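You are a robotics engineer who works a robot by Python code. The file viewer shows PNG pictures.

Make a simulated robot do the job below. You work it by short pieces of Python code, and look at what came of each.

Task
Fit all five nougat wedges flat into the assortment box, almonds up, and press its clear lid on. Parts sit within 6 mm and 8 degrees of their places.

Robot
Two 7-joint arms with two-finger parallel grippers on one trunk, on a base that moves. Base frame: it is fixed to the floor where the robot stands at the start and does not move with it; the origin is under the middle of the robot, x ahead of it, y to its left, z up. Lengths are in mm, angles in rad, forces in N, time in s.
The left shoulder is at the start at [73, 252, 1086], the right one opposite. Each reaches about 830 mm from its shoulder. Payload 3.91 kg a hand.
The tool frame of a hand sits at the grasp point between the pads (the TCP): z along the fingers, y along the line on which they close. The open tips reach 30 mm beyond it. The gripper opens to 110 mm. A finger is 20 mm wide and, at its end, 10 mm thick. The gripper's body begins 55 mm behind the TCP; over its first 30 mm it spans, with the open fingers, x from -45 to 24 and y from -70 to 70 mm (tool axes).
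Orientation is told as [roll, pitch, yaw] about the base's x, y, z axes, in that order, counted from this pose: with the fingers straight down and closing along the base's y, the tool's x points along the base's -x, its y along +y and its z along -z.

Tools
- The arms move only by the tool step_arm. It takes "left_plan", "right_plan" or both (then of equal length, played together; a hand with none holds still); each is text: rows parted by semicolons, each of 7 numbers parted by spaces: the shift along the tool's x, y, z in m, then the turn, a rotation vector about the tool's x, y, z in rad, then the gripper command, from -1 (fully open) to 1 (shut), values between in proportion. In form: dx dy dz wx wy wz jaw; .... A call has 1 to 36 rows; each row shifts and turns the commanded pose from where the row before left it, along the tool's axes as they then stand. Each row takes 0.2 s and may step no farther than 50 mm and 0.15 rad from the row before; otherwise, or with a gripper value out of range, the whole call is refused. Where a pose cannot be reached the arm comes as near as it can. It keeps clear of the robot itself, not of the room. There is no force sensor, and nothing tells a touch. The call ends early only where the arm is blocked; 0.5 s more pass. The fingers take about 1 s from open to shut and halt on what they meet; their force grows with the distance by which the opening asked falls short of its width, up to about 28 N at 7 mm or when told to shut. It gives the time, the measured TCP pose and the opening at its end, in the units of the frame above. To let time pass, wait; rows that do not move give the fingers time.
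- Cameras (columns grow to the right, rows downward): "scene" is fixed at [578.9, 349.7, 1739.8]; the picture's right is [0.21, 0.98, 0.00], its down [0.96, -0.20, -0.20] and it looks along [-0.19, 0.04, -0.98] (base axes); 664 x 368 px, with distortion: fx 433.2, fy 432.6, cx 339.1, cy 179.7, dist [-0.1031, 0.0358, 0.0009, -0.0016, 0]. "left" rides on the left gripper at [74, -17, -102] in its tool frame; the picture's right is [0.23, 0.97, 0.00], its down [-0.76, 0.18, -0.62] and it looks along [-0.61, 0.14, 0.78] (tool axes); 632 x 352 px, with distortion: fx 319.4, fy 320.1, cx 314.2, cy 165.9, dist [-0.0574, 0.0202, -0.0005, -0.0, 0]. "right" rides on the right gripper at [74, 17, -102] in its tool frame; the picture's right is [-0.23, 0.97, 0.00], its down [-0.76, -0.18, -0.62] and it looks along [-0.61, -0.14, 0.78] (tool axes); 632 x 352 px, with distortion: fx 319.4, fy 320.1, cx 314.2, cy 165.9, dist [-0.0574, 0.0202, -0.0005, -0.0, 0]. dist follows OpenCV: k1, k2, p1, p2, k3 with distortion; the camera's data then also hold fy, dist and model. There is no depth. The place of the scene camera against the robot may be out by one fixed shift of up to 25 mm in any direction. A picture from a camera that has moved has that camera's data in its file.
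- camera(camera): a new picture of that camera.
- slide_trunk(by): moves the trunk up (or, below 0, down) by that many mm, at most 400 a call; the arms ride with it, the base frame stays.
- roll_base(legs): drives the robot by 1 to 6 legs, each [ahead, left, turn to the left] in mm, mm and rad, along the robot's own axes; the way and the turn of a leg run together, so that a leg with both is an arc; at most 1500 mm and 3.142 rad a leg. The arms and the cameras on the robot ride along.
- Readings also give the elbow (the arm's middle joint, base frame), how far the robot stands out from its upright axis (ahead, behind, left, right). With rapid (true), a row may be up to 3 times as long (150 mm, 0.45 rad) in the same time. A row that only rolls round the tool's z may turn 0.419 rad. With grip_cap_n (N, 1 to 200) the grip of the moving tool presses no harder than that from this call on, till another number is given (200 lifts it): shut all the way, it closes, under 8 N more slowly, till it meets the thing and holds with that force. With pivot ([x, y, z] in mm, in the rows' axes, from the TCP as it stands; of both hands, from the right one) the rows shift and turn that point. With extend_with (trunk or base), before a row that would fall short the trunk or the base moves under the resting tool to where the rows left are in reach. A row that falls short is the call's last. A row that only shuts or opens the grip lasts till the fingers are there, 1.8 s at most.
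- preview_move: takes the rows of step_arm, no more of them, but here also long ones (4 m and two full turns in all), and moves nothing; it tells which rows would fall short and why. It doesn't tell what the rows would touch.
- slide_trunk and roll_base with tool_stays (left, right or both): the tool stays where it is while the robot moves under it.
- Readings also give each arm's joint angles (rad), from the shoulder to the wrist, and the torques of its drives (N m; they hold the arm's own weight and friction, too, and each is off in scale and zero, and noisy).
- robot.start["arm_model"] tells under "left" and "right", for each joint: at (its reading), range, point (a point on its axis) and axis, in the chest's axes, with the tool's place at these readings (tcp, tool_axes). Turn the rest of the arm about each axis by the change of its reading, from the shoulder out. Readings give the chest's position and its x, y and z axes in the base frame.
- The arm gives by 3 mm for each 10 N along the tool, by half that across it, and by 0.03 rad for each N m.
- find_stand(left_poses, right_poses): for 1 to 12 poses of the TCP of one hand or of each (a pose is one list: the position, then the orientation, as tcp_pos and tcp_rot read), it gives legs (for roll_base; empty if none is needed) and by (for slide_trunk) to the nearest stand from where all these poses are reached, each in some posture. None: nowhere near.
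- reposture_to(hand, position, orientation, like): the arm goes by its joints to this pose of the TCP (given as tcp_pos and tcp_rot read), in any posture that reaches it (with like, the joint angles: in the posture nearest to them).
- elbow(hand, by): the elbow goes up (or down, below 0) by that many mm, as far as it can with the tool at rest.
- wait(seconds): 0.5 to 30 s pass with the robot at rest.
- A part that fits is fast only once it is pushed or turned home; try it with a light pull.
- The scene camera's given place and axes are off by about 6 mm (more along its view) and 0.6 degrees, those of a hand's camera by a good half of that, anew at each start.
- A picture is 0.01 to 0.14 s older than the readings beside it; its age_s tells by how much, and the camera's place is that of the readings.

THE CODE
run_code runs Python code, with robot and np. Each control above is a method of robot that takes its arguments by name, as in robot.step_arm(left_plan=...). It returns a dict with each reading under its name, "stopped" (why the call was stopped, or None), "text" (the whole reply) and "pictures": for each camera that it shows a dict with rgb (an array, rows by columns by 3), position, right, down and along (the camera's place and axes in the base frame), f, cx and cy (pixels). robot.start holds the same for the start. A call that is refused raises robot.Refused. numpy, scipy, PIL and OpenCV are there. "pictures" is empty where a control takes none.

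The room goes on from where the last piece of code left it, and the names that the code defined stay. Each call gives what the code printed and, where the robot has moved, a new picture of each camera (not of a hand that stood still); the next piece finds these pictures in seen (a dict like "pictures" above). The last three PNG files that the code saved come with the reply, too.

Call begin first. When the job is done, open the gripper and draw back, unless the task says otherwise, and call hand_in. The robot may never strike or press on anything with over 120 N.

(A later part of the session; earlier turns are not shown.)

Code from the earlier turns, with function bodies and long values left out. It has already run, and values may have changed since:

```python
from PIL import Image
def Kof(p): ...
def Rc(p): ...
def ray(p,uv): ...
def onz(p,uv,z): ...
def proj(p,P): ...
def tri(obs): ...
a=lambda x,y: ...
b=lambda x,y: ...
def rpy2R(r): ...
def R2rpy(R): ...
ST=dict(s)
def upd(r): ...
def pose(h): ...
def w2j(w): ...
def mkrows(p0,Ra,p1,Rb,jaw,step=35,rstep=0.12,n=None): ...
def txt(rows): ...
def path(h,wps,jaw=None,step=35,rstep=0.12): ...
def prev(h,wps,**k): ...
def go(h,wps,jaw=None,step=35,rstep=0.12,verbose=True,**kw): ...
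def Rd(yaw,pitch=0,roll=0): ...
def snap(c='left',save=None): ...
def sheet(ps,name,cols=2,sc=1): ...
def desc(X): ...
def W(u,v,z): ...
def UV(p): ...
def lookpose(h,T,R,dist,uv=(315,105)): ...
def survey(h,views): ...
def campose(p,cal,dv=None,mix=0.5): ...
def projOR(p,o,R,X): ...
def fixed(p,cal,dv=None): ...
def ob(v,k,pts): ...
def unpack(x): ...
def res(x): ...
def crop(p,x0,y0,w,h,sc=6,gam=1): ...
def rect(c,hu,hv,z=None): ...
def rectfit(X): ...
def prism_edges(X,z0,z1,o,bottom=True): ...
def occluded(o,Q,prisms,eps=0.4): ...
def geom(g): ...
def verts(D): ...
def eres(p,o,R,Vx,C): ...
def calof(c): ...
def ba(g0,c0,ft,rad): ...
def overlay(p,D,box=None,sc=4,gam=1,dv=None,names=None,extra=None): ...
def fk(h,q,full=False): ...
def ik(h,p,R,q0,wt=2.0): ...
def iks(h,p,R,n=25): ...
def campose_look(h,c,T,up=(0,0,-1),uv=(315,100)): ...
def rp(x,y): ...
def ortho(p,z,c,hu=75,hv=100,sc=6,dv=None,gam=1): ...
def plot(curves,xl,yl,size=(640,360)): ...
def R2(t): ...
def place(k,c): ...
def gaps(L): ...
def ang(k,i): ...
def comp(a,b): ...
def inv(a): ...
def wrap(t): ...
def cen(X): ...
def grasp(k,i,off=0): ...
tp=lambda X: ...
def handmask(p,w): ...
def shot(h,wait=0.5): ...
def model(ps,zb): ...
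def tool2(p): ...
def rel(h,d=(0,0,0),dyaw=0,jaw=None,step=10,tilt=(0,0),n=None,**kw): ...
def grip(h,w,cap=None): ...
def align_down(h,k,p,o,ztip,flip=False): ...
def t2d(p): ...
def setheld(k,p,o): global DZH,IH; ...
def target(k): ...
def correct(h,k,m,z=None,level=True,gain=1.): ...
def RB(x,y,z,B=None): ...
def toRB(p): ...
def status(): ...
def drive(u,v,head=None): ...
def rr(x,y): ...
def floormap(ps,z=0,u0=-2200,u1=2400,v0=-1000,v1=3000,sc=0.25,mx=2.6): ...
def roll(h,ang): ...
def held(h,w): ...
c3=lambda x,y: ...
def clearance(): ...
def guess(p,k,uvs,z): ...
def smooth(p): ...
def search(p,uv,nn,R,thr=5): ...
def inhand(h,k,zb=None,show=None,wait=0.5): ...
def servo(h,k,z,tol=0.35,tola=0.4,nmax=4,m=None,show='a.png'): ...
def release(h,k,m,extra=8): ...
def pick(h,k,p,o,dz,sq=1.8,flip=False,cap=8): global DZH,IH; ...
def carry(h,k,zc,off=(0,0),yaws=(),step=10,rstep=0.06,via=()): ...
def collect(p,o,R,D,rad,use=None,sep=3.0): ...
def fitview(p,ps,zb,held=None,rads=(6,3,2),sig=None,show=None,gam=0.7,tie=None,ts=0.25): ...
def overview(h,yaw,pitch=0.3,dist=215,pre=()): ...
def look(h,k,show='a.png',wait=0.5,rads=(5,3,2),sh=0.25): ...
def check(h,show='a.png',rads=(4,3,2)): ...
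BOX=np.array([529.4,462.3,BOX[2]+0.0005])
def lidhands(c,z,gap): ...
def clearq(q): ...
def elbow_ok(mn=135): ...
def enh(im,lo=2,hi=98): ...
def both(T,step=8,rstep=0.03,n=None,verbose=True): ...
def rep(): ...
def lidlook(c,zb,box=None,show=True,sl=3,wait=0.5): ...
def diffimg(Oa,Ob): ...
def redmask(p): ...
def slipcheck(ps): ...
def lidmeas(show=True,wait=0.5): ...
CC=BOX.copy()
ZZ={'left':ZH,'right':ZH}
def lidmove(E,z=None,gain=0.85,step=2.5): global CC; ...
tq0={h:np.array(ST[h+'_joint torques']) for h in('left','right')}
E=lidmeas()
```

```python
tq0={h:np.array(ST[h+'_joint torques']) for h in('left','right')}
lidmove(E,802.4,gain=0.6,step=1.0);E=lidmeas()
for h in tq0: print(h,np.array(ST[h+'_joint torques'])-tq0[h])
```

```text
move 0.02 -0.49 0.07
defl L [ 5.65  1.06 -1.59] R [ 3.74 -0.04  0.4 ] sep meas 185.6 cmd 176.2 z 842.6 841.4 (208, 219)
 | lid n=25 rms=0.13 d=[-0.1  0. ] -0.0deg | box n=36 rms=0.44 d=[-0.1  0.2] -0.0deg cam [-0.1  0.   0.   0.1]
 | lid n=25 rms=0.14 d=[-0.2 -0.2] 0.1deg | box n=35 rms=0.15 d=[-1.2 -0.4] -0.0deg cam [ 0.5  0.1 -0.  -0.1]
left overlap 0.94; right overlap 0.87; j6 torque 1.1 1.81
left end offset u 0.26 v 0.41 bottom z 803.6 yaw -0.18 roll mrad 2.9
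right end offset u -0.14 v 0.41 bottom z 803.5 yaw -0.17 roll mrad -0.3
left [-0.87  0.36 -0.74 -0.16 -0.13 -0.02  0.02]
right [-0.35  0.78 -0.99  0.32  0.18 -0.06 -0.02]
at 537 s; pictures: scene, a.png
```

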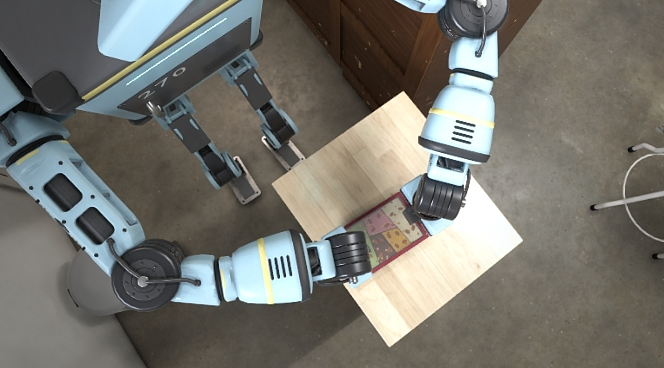

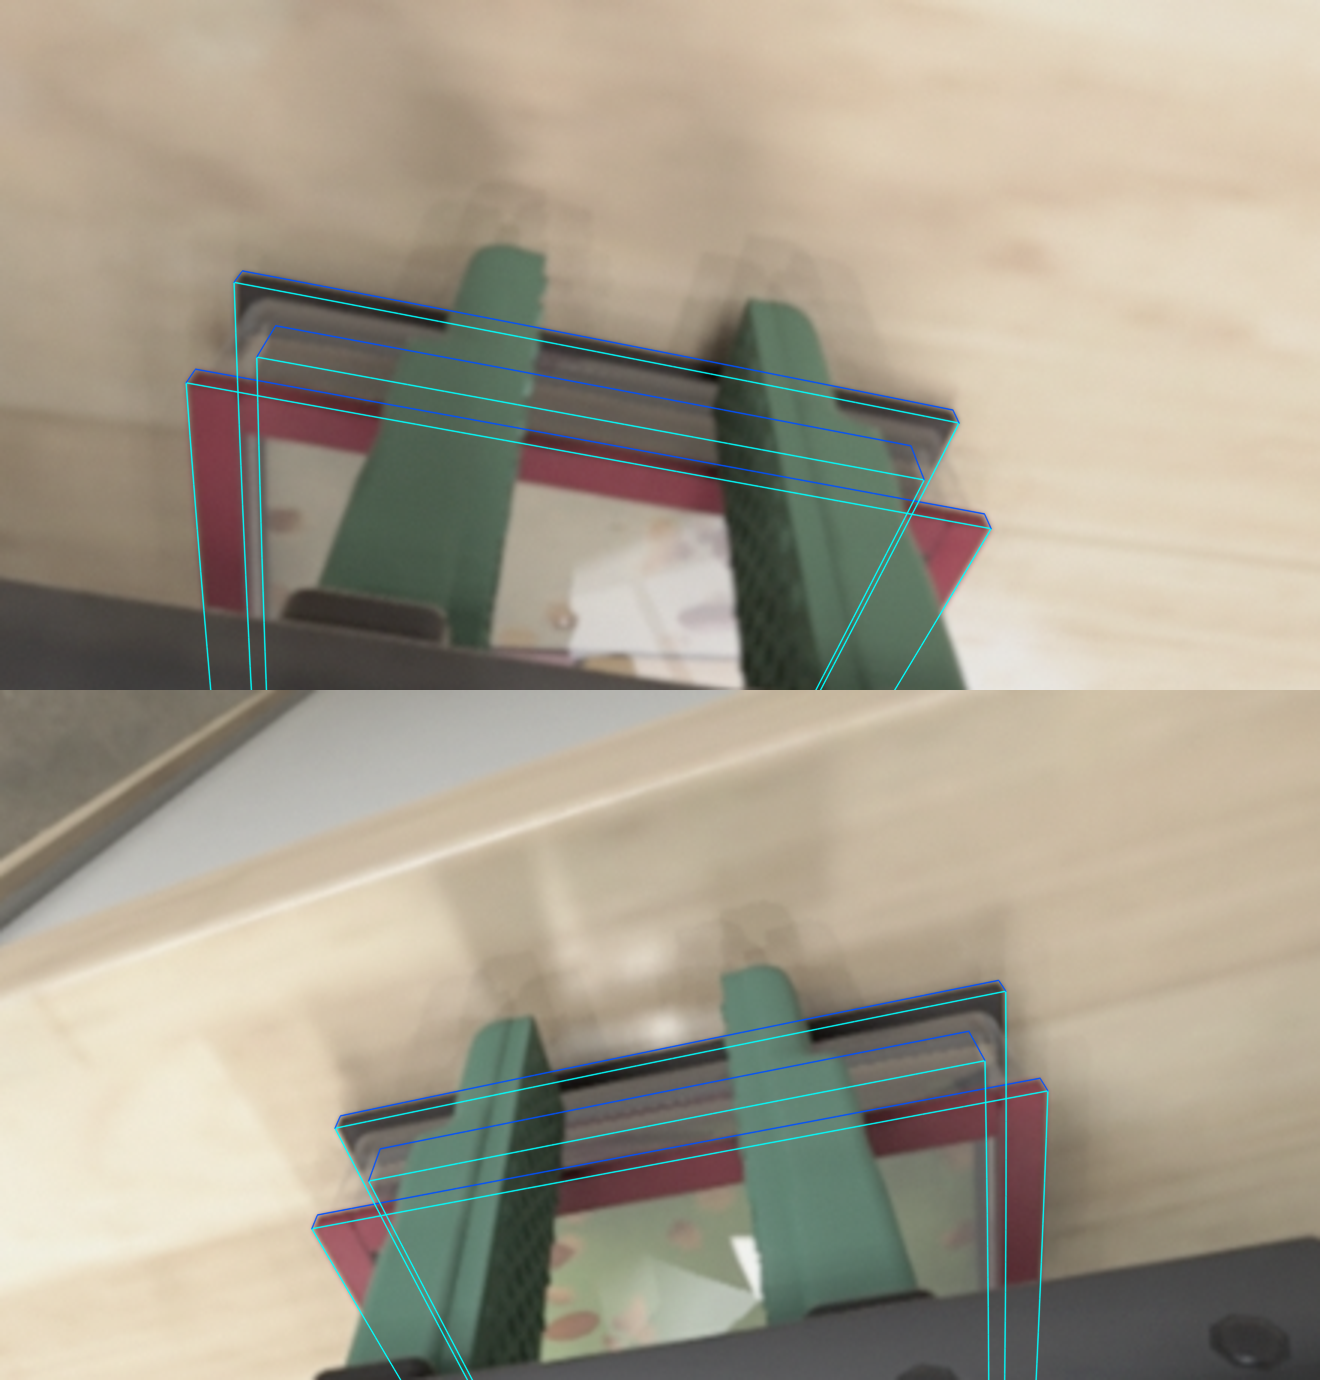

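```python
def H2(c,gap,dz=0,z=None):
    H=lidhands(c,0,gap)
    for hh in H: H[hh][0][2]=(ZZ[hh]+dz) if z is None else z
    return H
both(H2(CC,1.5,0.7),step=1.0)
both(H2(CC,9,1.5),step=2.5)
out=lidlook(BOX,803.8,BOX)
for hh in out:
    o=out[hh][1];print(hh,o, comp(inv(o['box']),o['lid']))
```

```text
defl L [0.88 1.5  0.21] R [-0.16 -0.55  0.4 ] sep meas 189.0 cmd 188.2 z 841.5 842.1 (209, 219)
defl L [0.42 0.56 0.01] R [ 0.04 -0.94  0.1 ] sep meas 203.7 cmd 203.2 z 842.5 843.2 (208, 215)
 | lid n=19 rms=0.10 d=[ 0.  -0.8] -0.3deg | box n=22 rms=0.45 d=[ 0.5 -0.9] -0.0deg cam [-0.1  0.   0.   0. ]
left lid in hand: end gap 9.52 side 0.03 ang 0.09
 | lid n=20 rms=0.12 d=[-0.1 -0.5] -0.3deg | box n=25 rms=0.48 d=[ 0.  -0.1] -0.1deg cam [ 0.2  0.  -0.   0. ]
right lid in hand: end gap 9.15 side 0.96 ang -0.10
left {'lid': array([529.44, 461.54,   0.35]), 'box': array([529.92, 461.45,   0.35])} [-0.41  0.25 -0.  ]
right {'lid': array([529.26, 461.84,   0.35]), 'box': array([529.44, 462.19,   0.35])} [-0.29 -0.27 -0.  ]
at 541 s; pictures: scene, right, left, a.png
```

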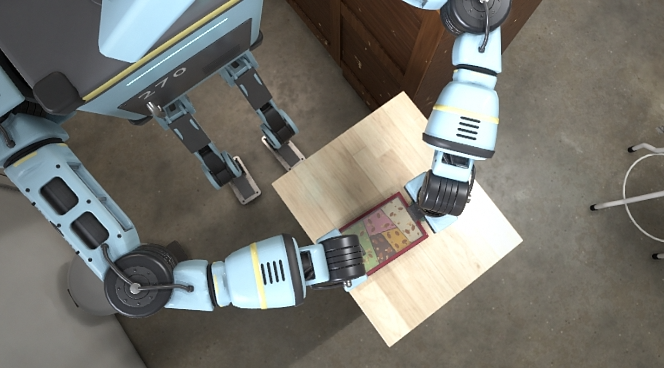

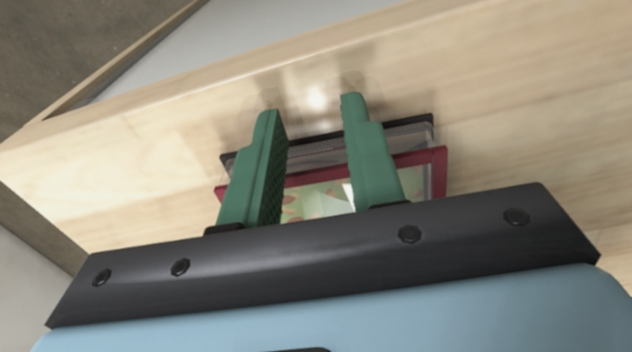

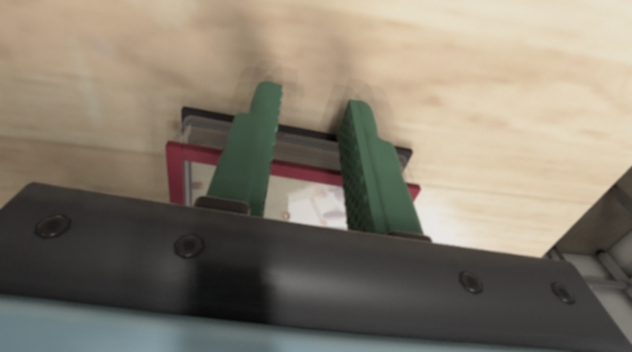

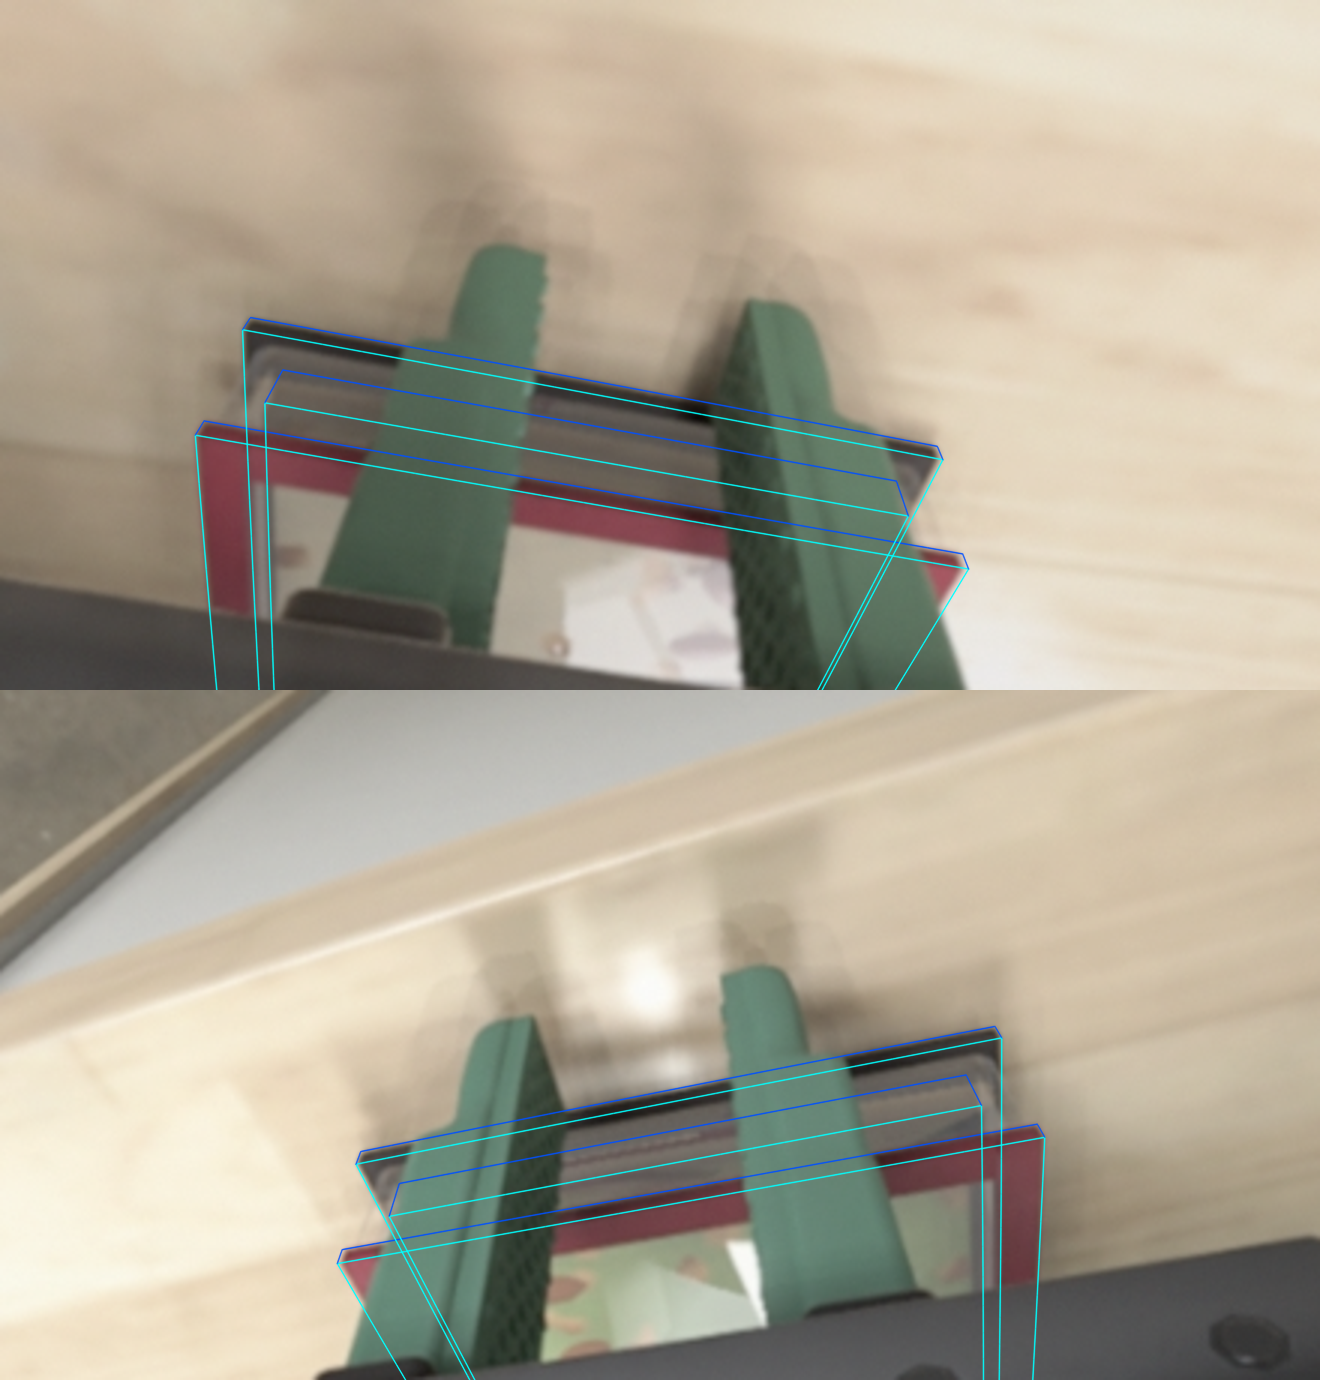

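```python
LIDC=np.r_[529.4,461.7,0.351]
both(H2(LIDC,9,z=875),step=6)
both(H2(LIDC,-22,z=875),step=6)
both(H2(LIDC,-22,z=863),step=3)
out=lidlook(LIDC,803.8,None)
tq0={h:np.array(ST[h+'_joint torques']) for h in('left','right')}
print(tq0)
```

```text
defl L [-0.79  0.93 -1.2 ] R [ 0.77 -0.42 -0.6 ] sep meas 203.2 cmd 203.2 z 876.2 875.6 (219, 219)
defl L [1.72 0.5  0.5 ] R [ 1.03 -0.81 -0.6 ] sep meas 144.0 cmd 141.2 z 874.5 875.6 (225, 231)
defl L [ 0.12  1.94 -0.3 ] R [ 0.09 -0.3  -0.9 ] sep meas 141.5 cmd 141.2 z 863.3 863.9 (221, 230)
 | lid n=64 rms=0.19 d=[-0.1 -0.2] -0.1deg cam [ 0.3  0.  -0.   0. ]
left lid in hand: end gap -21.88 side -1.08 ang 0.10
 | lid n=61 rms=0.64 d=[-1.8 -1.7] 1.2deg cam [0.2 0.  0.2 0. ]
right lid in hand: end gap -22.97 side 3.06 ang 1.24
{'left': array([17.05, -0.83,  7.31, -0.29,  0.08, -0.15, -0.05]), 'right': array([16.19, -2.  ,  8.48,  0.91, -0.12,  0.17, -0.19])}
at 546 s; pictures: scene, right, left, a.png
```

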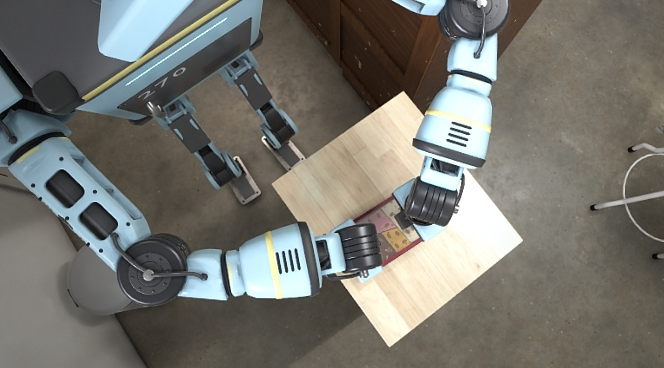

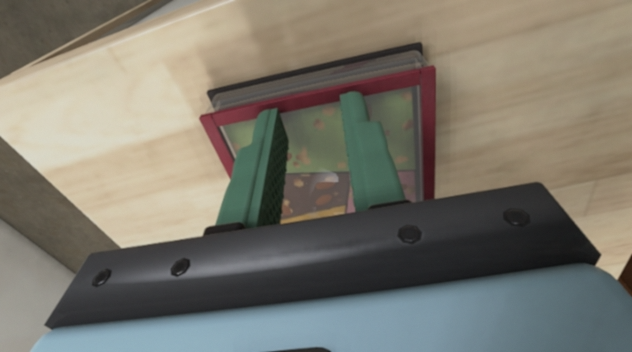

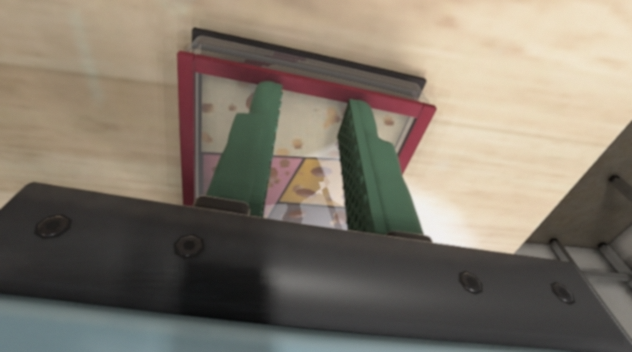

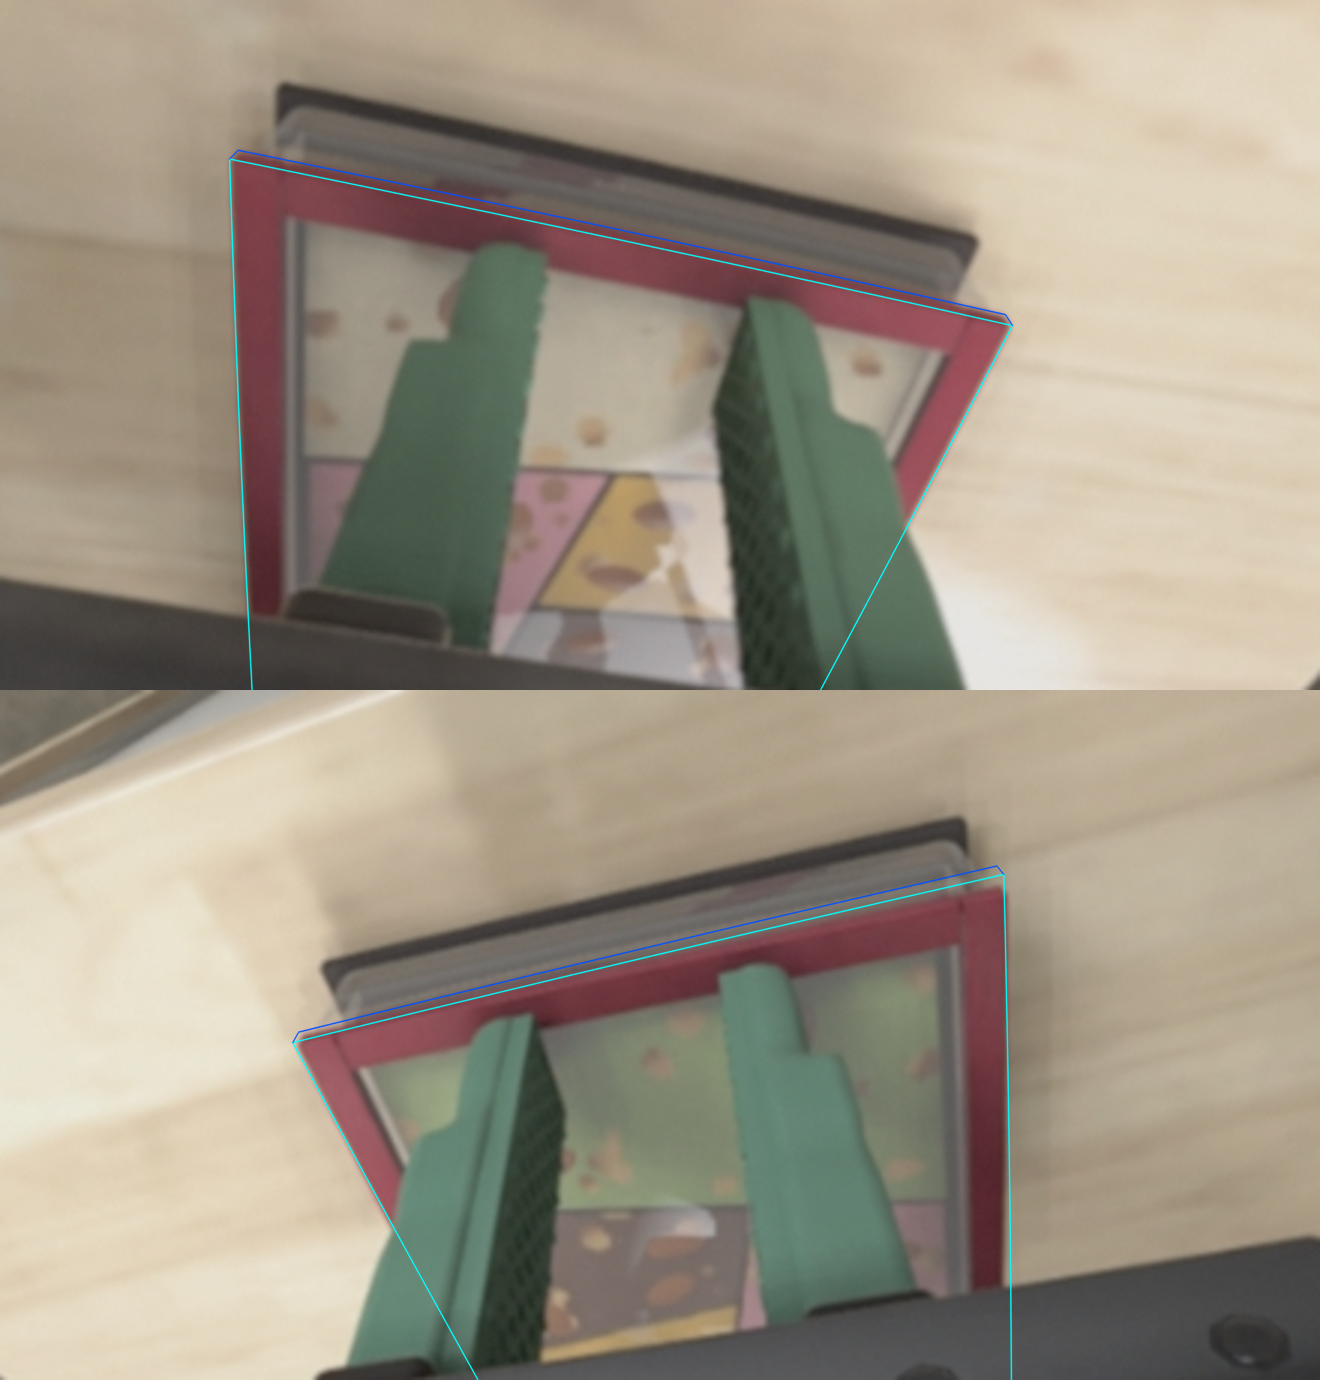

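```python
for z in (860.5,858.5,856.5,854.5,853):
    both(H2(LIDC,-22,z=z),step=1.0)
    print(z,{h:(np.array(ST[h+'_joint torques'])-tq0[h]).round(1) for h in tq0})
out=lidlook(LIDC,803.8,BOX);rep()
```

```text
defl L [-0.46  1.2  -0.1 ] R [-0.82 -1.6  -0.5 ] sep meas 140.0 cmd 141.2 z 860.6 861.0 (220, 230)
860.5 {'left': array([-0.1,  0.2, -0.1,  0.8, -0.1,  0. , -0. ]), 'right': array([-0.1, -0.4, -0.3, -0. ,  0. , -0.1,  0. ])}
defl L [-0.49  1.29 -1.7 ] R [-0.95 -1.54 -2.5 ] sep meas 139.8 cmd 141.2 z 860.2 861.0 (224, 233)
858.5 {'left': array([-2.6, -0.9, -1.4,  0. ,  0.1,  0.1, -0.1]), 'right': array([-2.2, -0.8, -1.4, -0.5, -0. ,  0.1, -0.1])}
defl L [-0.49  1.29 -3.6 ] R [-1.01 -1.35 -4.5 ] sep meas 139.7 cmd 141.2 z 860.1 861.0 (224, 232)
856.5 {'left': array([-4. , -1.2, -2.2,  0.3,  0. ,  0.4, -0.1]), 'right': array([-4.5, -1.3, -3.1, -0.1,  0.4,  0.1, -0. ])}
defl L [-0.49  1.29 -5.6 ] R [-0.92 -1.31 -6.4 ] sep meas 139.8 cmd 141.2 z 860.1 860.9 (224, 232)
854.5 {'left': array([-6.2, -1.2, -3.8,  0.4,  0.1,  0.4, -0. ]), 'right': array([-5.8, -0.1, -4.2, -0.7,  0.1,  0.3, -0. ])}
defl L [-0.58  1.26 -7.1 ] R [-0.92 -1.31 -7.9 ] sep meas 139.7 cmd 141.2 z 860.1 860.9 (223, 231)
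853 {'left': array([-8.3, -2.8, -4.2,  1.3,  0.3,  0.7,  0.1]), 'right': array([-5.9, -0.1, -4.9, -1. ,  0.1,  0.3, -0. ])}
 | lid n=62 rms=0.23 d=[-0.4 -0.5] -0.1deg | box n=58 rms=0.34 d=[ 1.6 -0.4] -0.0deg cam [ 0.4  0.1 -0.   0. ]
left lid in hand: end gap -21.85 side -1.11 ang 0.09
 | lid n=59 rms=0.77 d=[-1.2 -1. ] 1.3deg | box n=64 rms=0.38 d=[1.8 1.9] -0.0deg cam [ 0.9 -0.   0.2  0. ]
right lid in hand: end gap -23.04 side 3.31 ang 1.35
defl L [-0.58  1.26 -7.1 ] R [-0.92 -1.31 -7.9 ] sep meas 139.7 cmd 141.2 z 860.1 860.9 (223, 231)
at 550 s; pictures: scene, right, left, a.png
```

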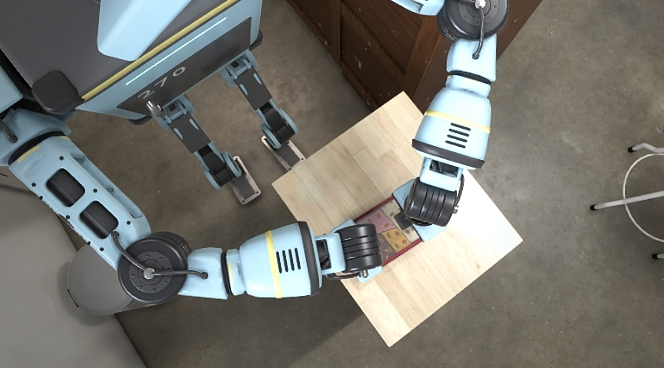

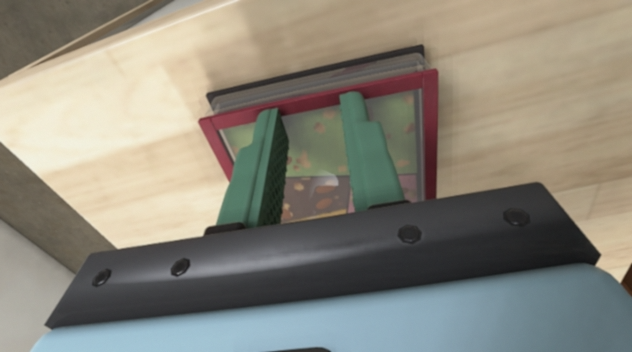

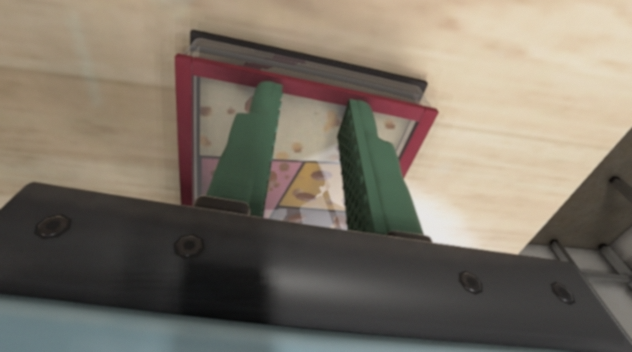

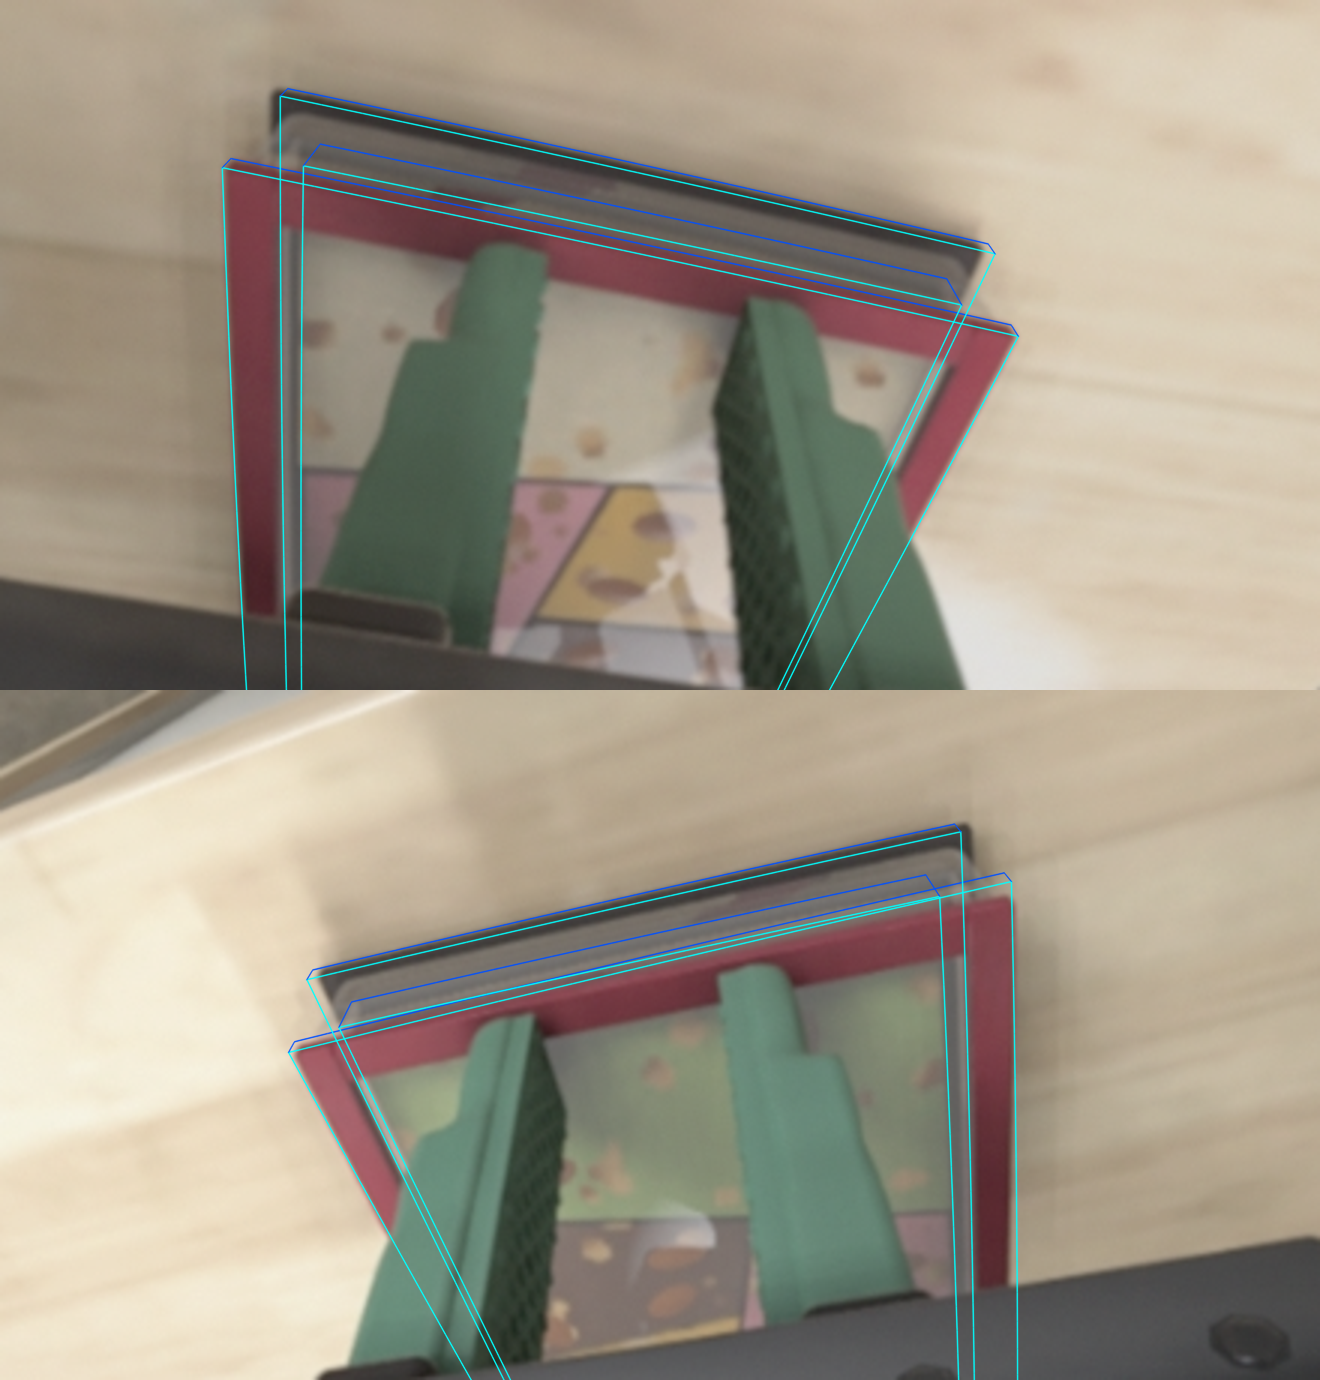

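```python
for z in (851,849.5):
    both(H2(LIDC,-22,z=z),step=1.0)
    print(z,{h:(np.array(ST[h+'_joint torques'])-tq0[h]).round(1) for h in tq0})
upd(robot.wait(seconds=1.0));rep()
both(H2(LIDC,-22,z=858),step=2.0)
both(H2(LIDC,-22,z=875),step=4.0)
both(H2(LIDC,9,z=875),step=6)
both(H2(LIDC,9,z=843),step=6)
out=lidlook(LIDC,803.8,BOX)
for hh in out:
    o=out[hh][1];print(hh,o, comp(inv(o['box']),o['lid']))
```

```text
defl L [-0.58  1.26 -9.1 ] R [-0.92 -1.31 -9.9 ] sep meas 139.7 cmd 141.2 z 860.1 860.9 (224, 232)
851 {'left': array([-8.2, -2.1, -4.5,  0.6,  0.1,  0.7, -0. ]), 'right': array([-8.4,  0. , -6.6, -1.3,  0. ,  0.4,  0. ])}
defl L [ -0.58   1.26 -10.6 ] R [ -0.92  -1.31 -11.4 ] sep meas 139.7 cmd 141.2 z 860.1 860.9 (223, 232)
849.5 {'left': array([-10.3,  -2.2,  -5.4,   0.3,   0. ,   0.9,  -0.1]), 'right': array([-9.1, -0.4, -7.2, -1.2,  0.2,  0.5, -0.1])}
defl L [ -0.58   1.26 -10.6 ] R [ -0.92  -1.31 -11.4 ] sep meas 139.7 cmd 141.2 z 860.1 860.9 (223, 232)
defl L [-0.58  1.26 -2.2 ] R [-0.92 -1.31 -3.  ] sep meas 139.7 cmd 141.2 z 860.2 861.0 (224, 232)
defl L [ 1.38 -0.04  0.  ] R [-0.6  -0.45  0.6 ] sep meas 142.0 cmd 141.2 z 875.0 874.4 (227, 233)
defl L [1.87 0.62 0.8 ] R [ 0.92 -0.26 -0.2 ] sep meas 206.0 cmd 203.2 z 874.2 875.2 (218, 218)
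defl L [-0.65  1.4   0.5 ] R [-0.13 -0.   -0.1 ] sep meas 202.5 cmd 203.2 z 842.5 843.1 (209, 217)
 | lid n=19 rms=0.09 d=[ 0.3 -0.3] -0.2deg | box n=23 rms=0.39 d=[ 0.8 -0.9] -0.0deg cam [-0.1  0.   0.   0. ]
left lid in hand: end gap 8.63 side -1.53 ang 0.01
 | lid n=20 rms=0.11 d=[-0.5 -0. ] -0.1deg | box n=24 rms=0.45 d=[-0.4 -0.3] -0.1deg cam [ 0.2  0.  -0.   0. ]
right lid in hand: end gap 8.75 side 1.08 ang -0.12
left {'lid': array([529.71, 461.38,   0.35]), 'box': array([530.23, 461.41,   0.35])} [-0.5   0.15 -0.01]
right {'lid': array([528.91, 461.65,   0.35]), 'box': array([529.02, 462.03,   0.35])} [-0.24 -0.32 -0.  ]
at 560 s; pictures: scene, right, left, a.png
```

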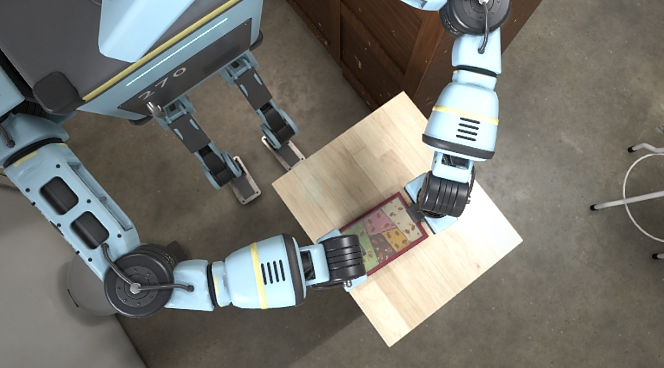

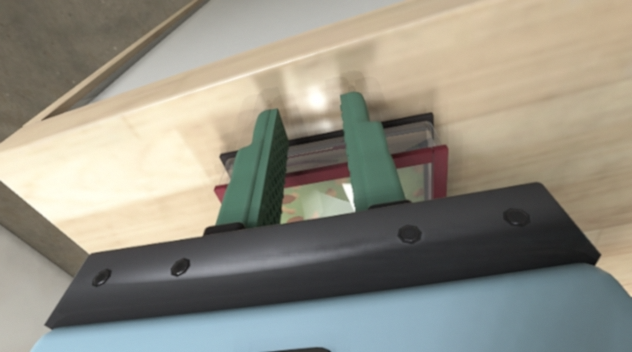

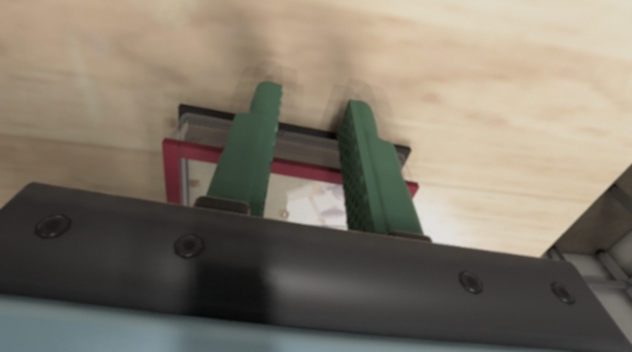

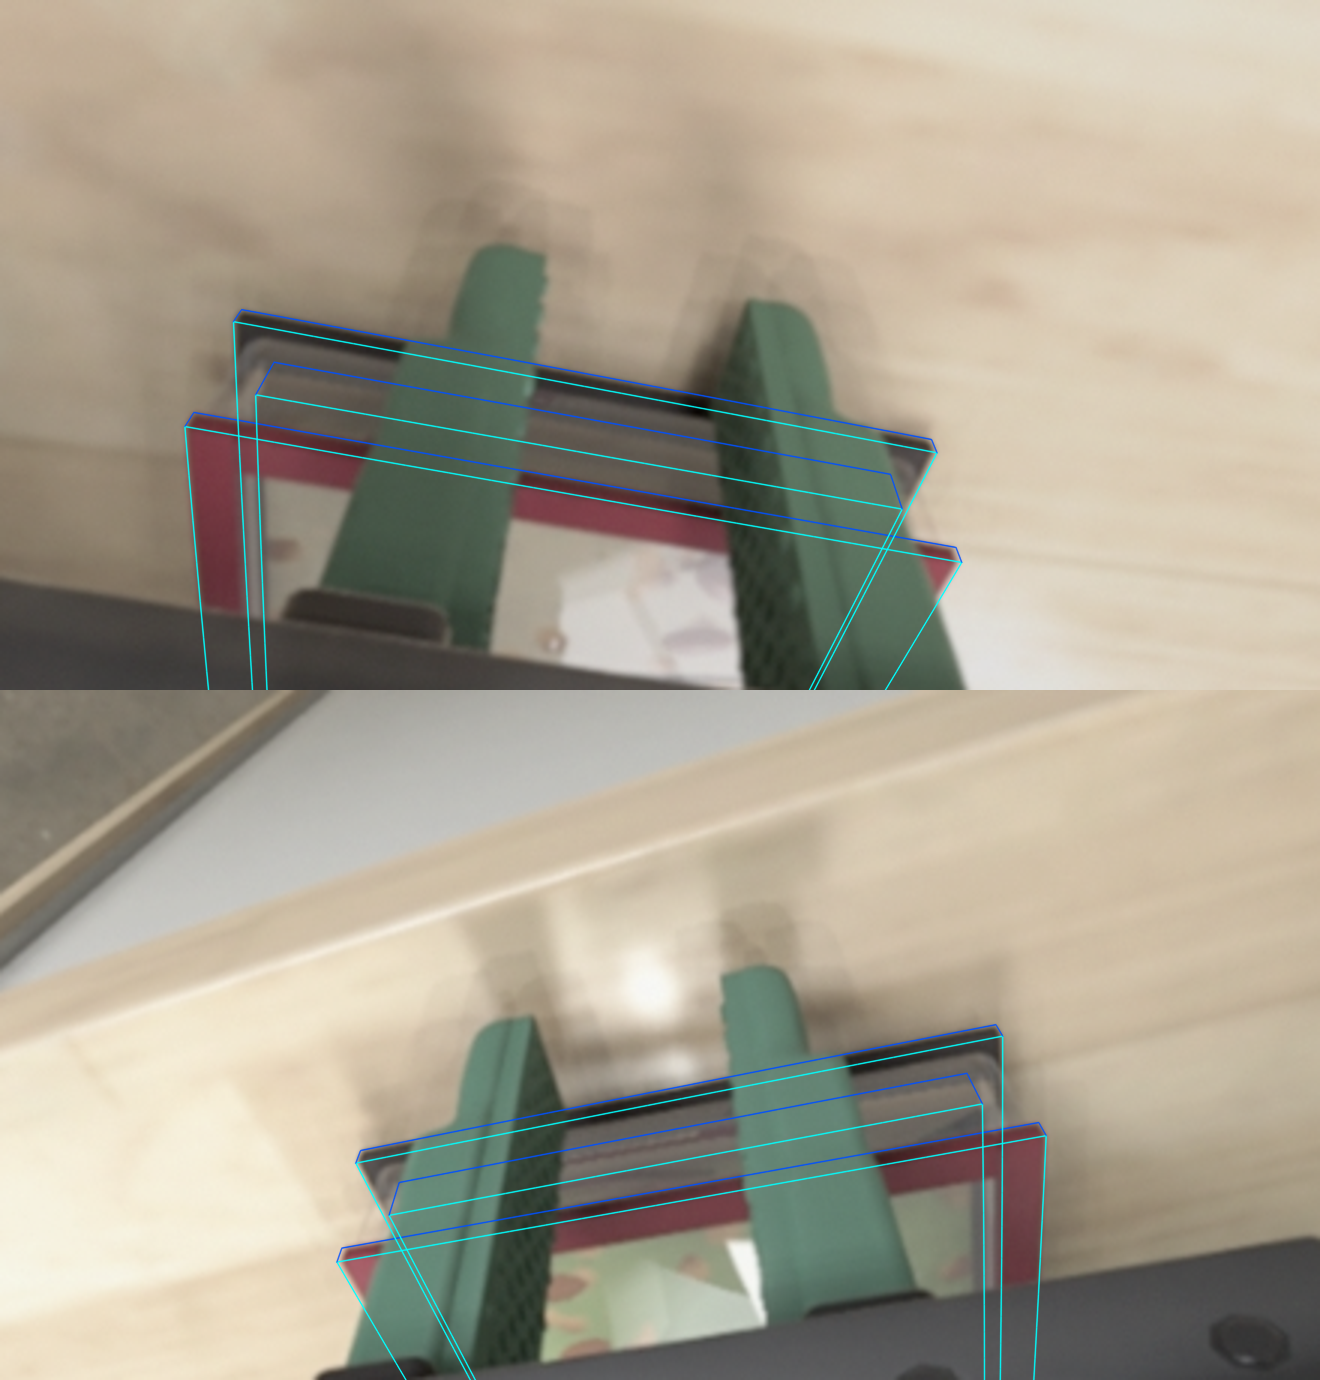

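```python
both(H2(LIDC,2,z=843),step=2.5)
both(H2(LIDC,-4.5,z=843),step=1.0)
A0={h:shot(h,0.5 if h=='left' else 0) for h in('left','right')}
tq0={h:np.array(ST[h+'_joint torques']) for h in('left','right')}
both(H2(LIDC,-4.5,z=848.5),step=1.0)
A1={h:shot(h,0.5 if h=='left' else 0) for h in('left','right')};rep()
print({h:(np.array(ST[h+'_joint torques'])-tq0[h]).round(1) for h in tq0})
def cr(p,b=(140,60,470,200),s=2): return np.array(Image.fromarray(p['rgb']).crop(b).resize(((b[2]-b[0])*s,(b[3]-b[1])*s),Image.BICUBIC))
Image.fromarray(np.vstack([np.hstack([cr(A[h]) for h in A]) for A in(A0,A1)])).save('a.png')
```

```text
defl L [ 0.13 -1.09  0.6 ] R [-0.89  0.24 -0.6 ] sep meas 188.5 cmd 189.2 z 842.4 843.6 (211, 219)
defl L [ 4.8  -0.16  0.  ] R [ 2.92 -2.02  0.5 ] sep meas 184.0 cmd 176.2 z 843.0 842.5 (212, 222)
defl L [5.37 0.9  3.4 ] R [ 3.51 -1.59  2.1 ] sep meas 185.1 cmd 176.2 z 845.1 846.4 (212, 221)
defl L [5.37 0.9  3.5 ] R [ 3.61 -1.56  2.2 ] sep meas 185.2 cmd 176.2 z 845.0 846.3 (212, 221)
{'left': array([ 2. ,  0.5,  0.8, -0.7, -0.2, -0.3,  0. ]), 'right': array([ 1.1,  0.5,  1.5, -0. , -0.1, -0.1,  0. ])}
at 565 s; pictures: scene, right, left, a.png
```

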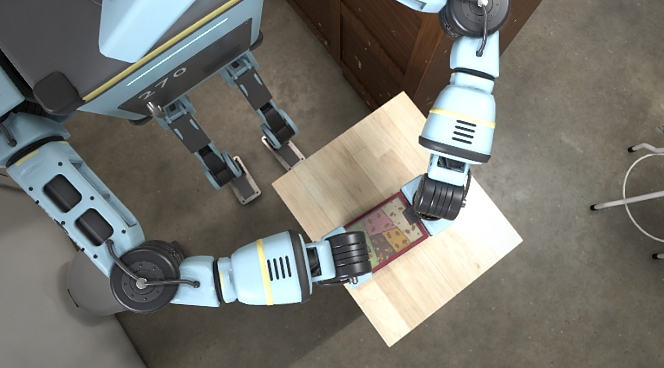

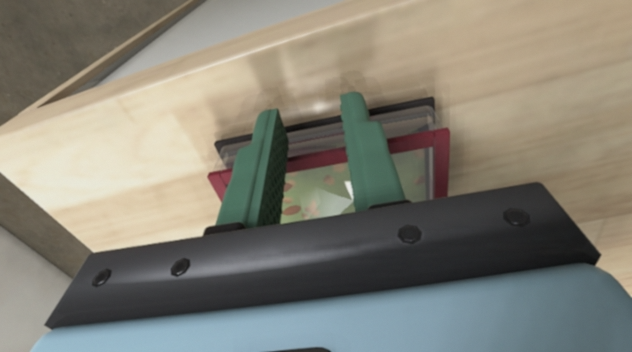

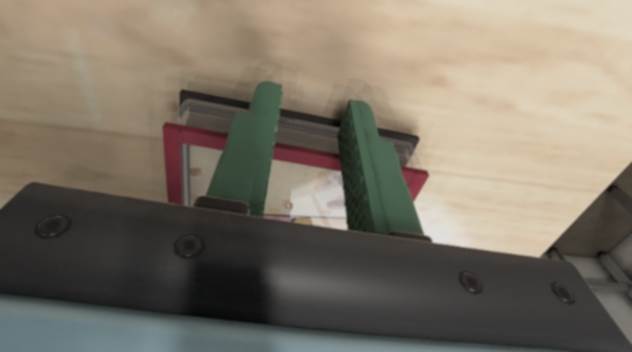

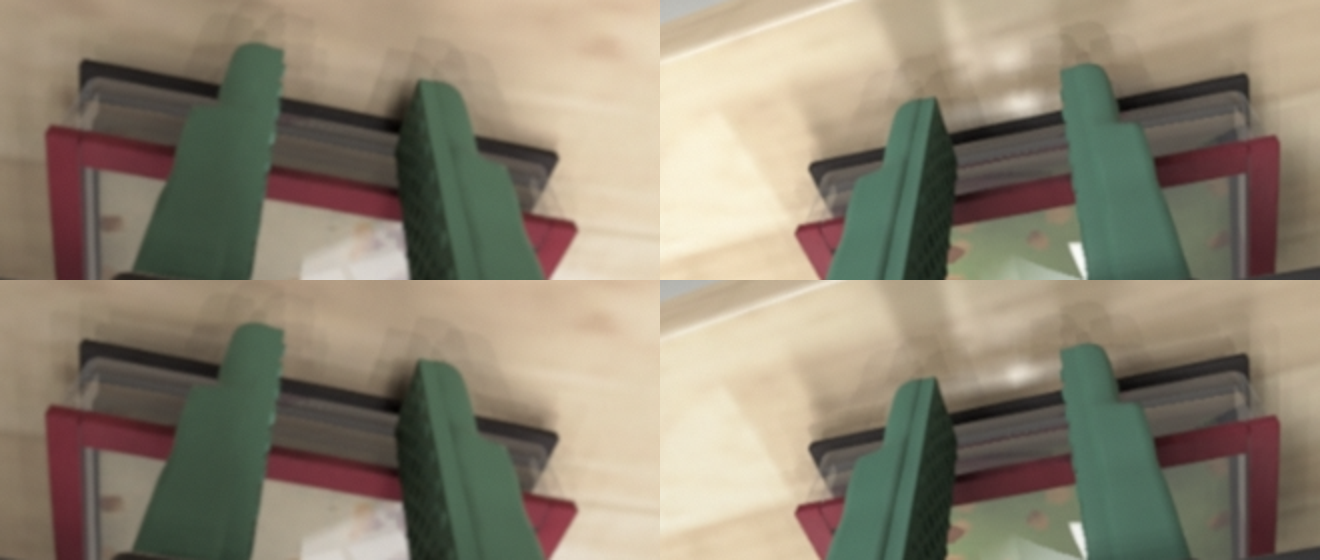

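```python
import cv2
for h,regs in(('left',{'tray':(176,86,232,120),'table':(20,100,140,175)}),('right',{'tray':(385,92,440,125),'table':(60,20,200,110)})):
    for k,b in regs.items():
        a=[cv2.cvtColor(A[h]['rgb'],cv2.COLOR_RGB2GRAY)[b[1]:b[3],b[0]:b[2]].astype(np.float32) for A in(A0,A1)]
        w=np.eye(2,3,dtype=np.float32);_,w=cv2.findTransformECC(a[0],a[1],w,cv2.MOTION_TRANSLATION);print(h,k,'shift px',w[:,2])
both(H2(LIDC,-4.5,z=842),step=0.8)
both(H2(LIDC,1.5,z=842.7),step=1.0)
both(H2(LIDC,9,z=843),step=2.5)
out=lidlook(LIDC,803.8,BOX)
for hh in out:
    o=out[hh][1];print(hh,o, comp(inv(o['box']),o['lid']))
LIDC=(out['left'][1]['lid']+out['right'][1]['lid'])/2
both(H2(LIDC,9,z=875),step=6)
both(H2(LIDC,-22,z=875),step=6)
both(H2(LIDC,-22,z=863),step=3)
both(H2(LIDC,-22,z=853),step=1.0)
upd(robot.wait(seconds=0.7));rep()
both(H2(LIDC,-22,z=860),step=2.0)
both(H2(LIDC,-22,z=885),step=5.0)
```

```text
left tray shift px [ 0.16 -0.18]
left table shift px [ 1.71 -2.95]
right tray shift px [-0.03 -0.28]
right table shift px [ 3.84 -2.49]
defl L [5.53 1.92 1.2 ] R [ 4.15 -1.89 -0.5 ] sep meas 185.9 cmd 176.2 z 840.8 842.5 (211, 221)
defl L [0.81 0.47 0.3 ] R [-0.25 -0.13  0.2 ] sep meas 188.8 cmd 188.2 z 842.4 842.5 (209, 218)
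defl L [3.23 1.87 0.4 ] R [ 1.78 -1.44 -0.3 ] sep meas 208.3 cmd 203.2 z 842.6 843.3 (208, 215)
 | lid n=19 rms=0.09 d=[-0.1  2.5] 0.0deg | box n=22 rms=0.45 d=[0.4 1.7] 0.1deg cam [ 0.3 -0.1  0.   0. ]
left lid in hand: end gap 9.55 side -0.26 ang 0.18
 | lid n=19 rms=0.10 d=[0.6 0.1] -0.1deg | box n=23 rms=0.17 d=[ 0.8 -0.2] -0.0deg cam [ 0.1  0.  -0.   0. ]
right lid in hand: end gap 10.02 side 1.03 ang 0.02
left {'lid': array([529.31, 464.24,   0.35]), 'box': array([529.76, 464.05,   0.36])} [-0.35  0.34 -0.  ]
right {'lid': array([530.  , 461.78,   0.35]), 'box': array([530.22, 462.1 ,   0.35])} [-0.32 -0.23 -0.  ]
defl L [ 1.53  0.6  -0.2 ] R [ 0.19 -1.8  -0.4 ] sep meas 205.0 cmd 203.2 z 875.2 875.4 (222, 220)
defl L [ 1.3  -0.17 -0.9 ] R [-0.05 -1.09  1.4 ] sep meas 142.5 cmd 141.2 z 875.9 873.6 (228, 233)
defl L [0.97 0.45 1.2 ] R [ 1.06 -2.38  0.7 ] sep meas 143.3 cmd 141.2 z 861.8 862.3 (223, 231)
defl L [ 0.5   0.28 -6.2 ] R [-0.26 -0.52 -7.1 ] sep meas 141.5 cmd 141.2 z 859.2 860.1 (220, 229)
defl L [ 0.4   0.25 -6.2 ] R [-0.26 -0.52 -7.1 ] sep meas 141.4 cmd 141.2 z 859.2 860.1 (220, 229)
defl L [0.46 0.37 0.7 ] R [ 0.62 -1.48 -1.4 ] sep meas 142.3 cmd 141.2 z 859.3 861.4 (221, 229)
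defl L [1.25 0.55 1.4 ] R [-0.64 -0.34 -0.2 ] sep meas 141.9 cmd 141.2 z 883.6 885.2 (228, 232)
at 580 s; pictures: scene, right, left, a.png
```

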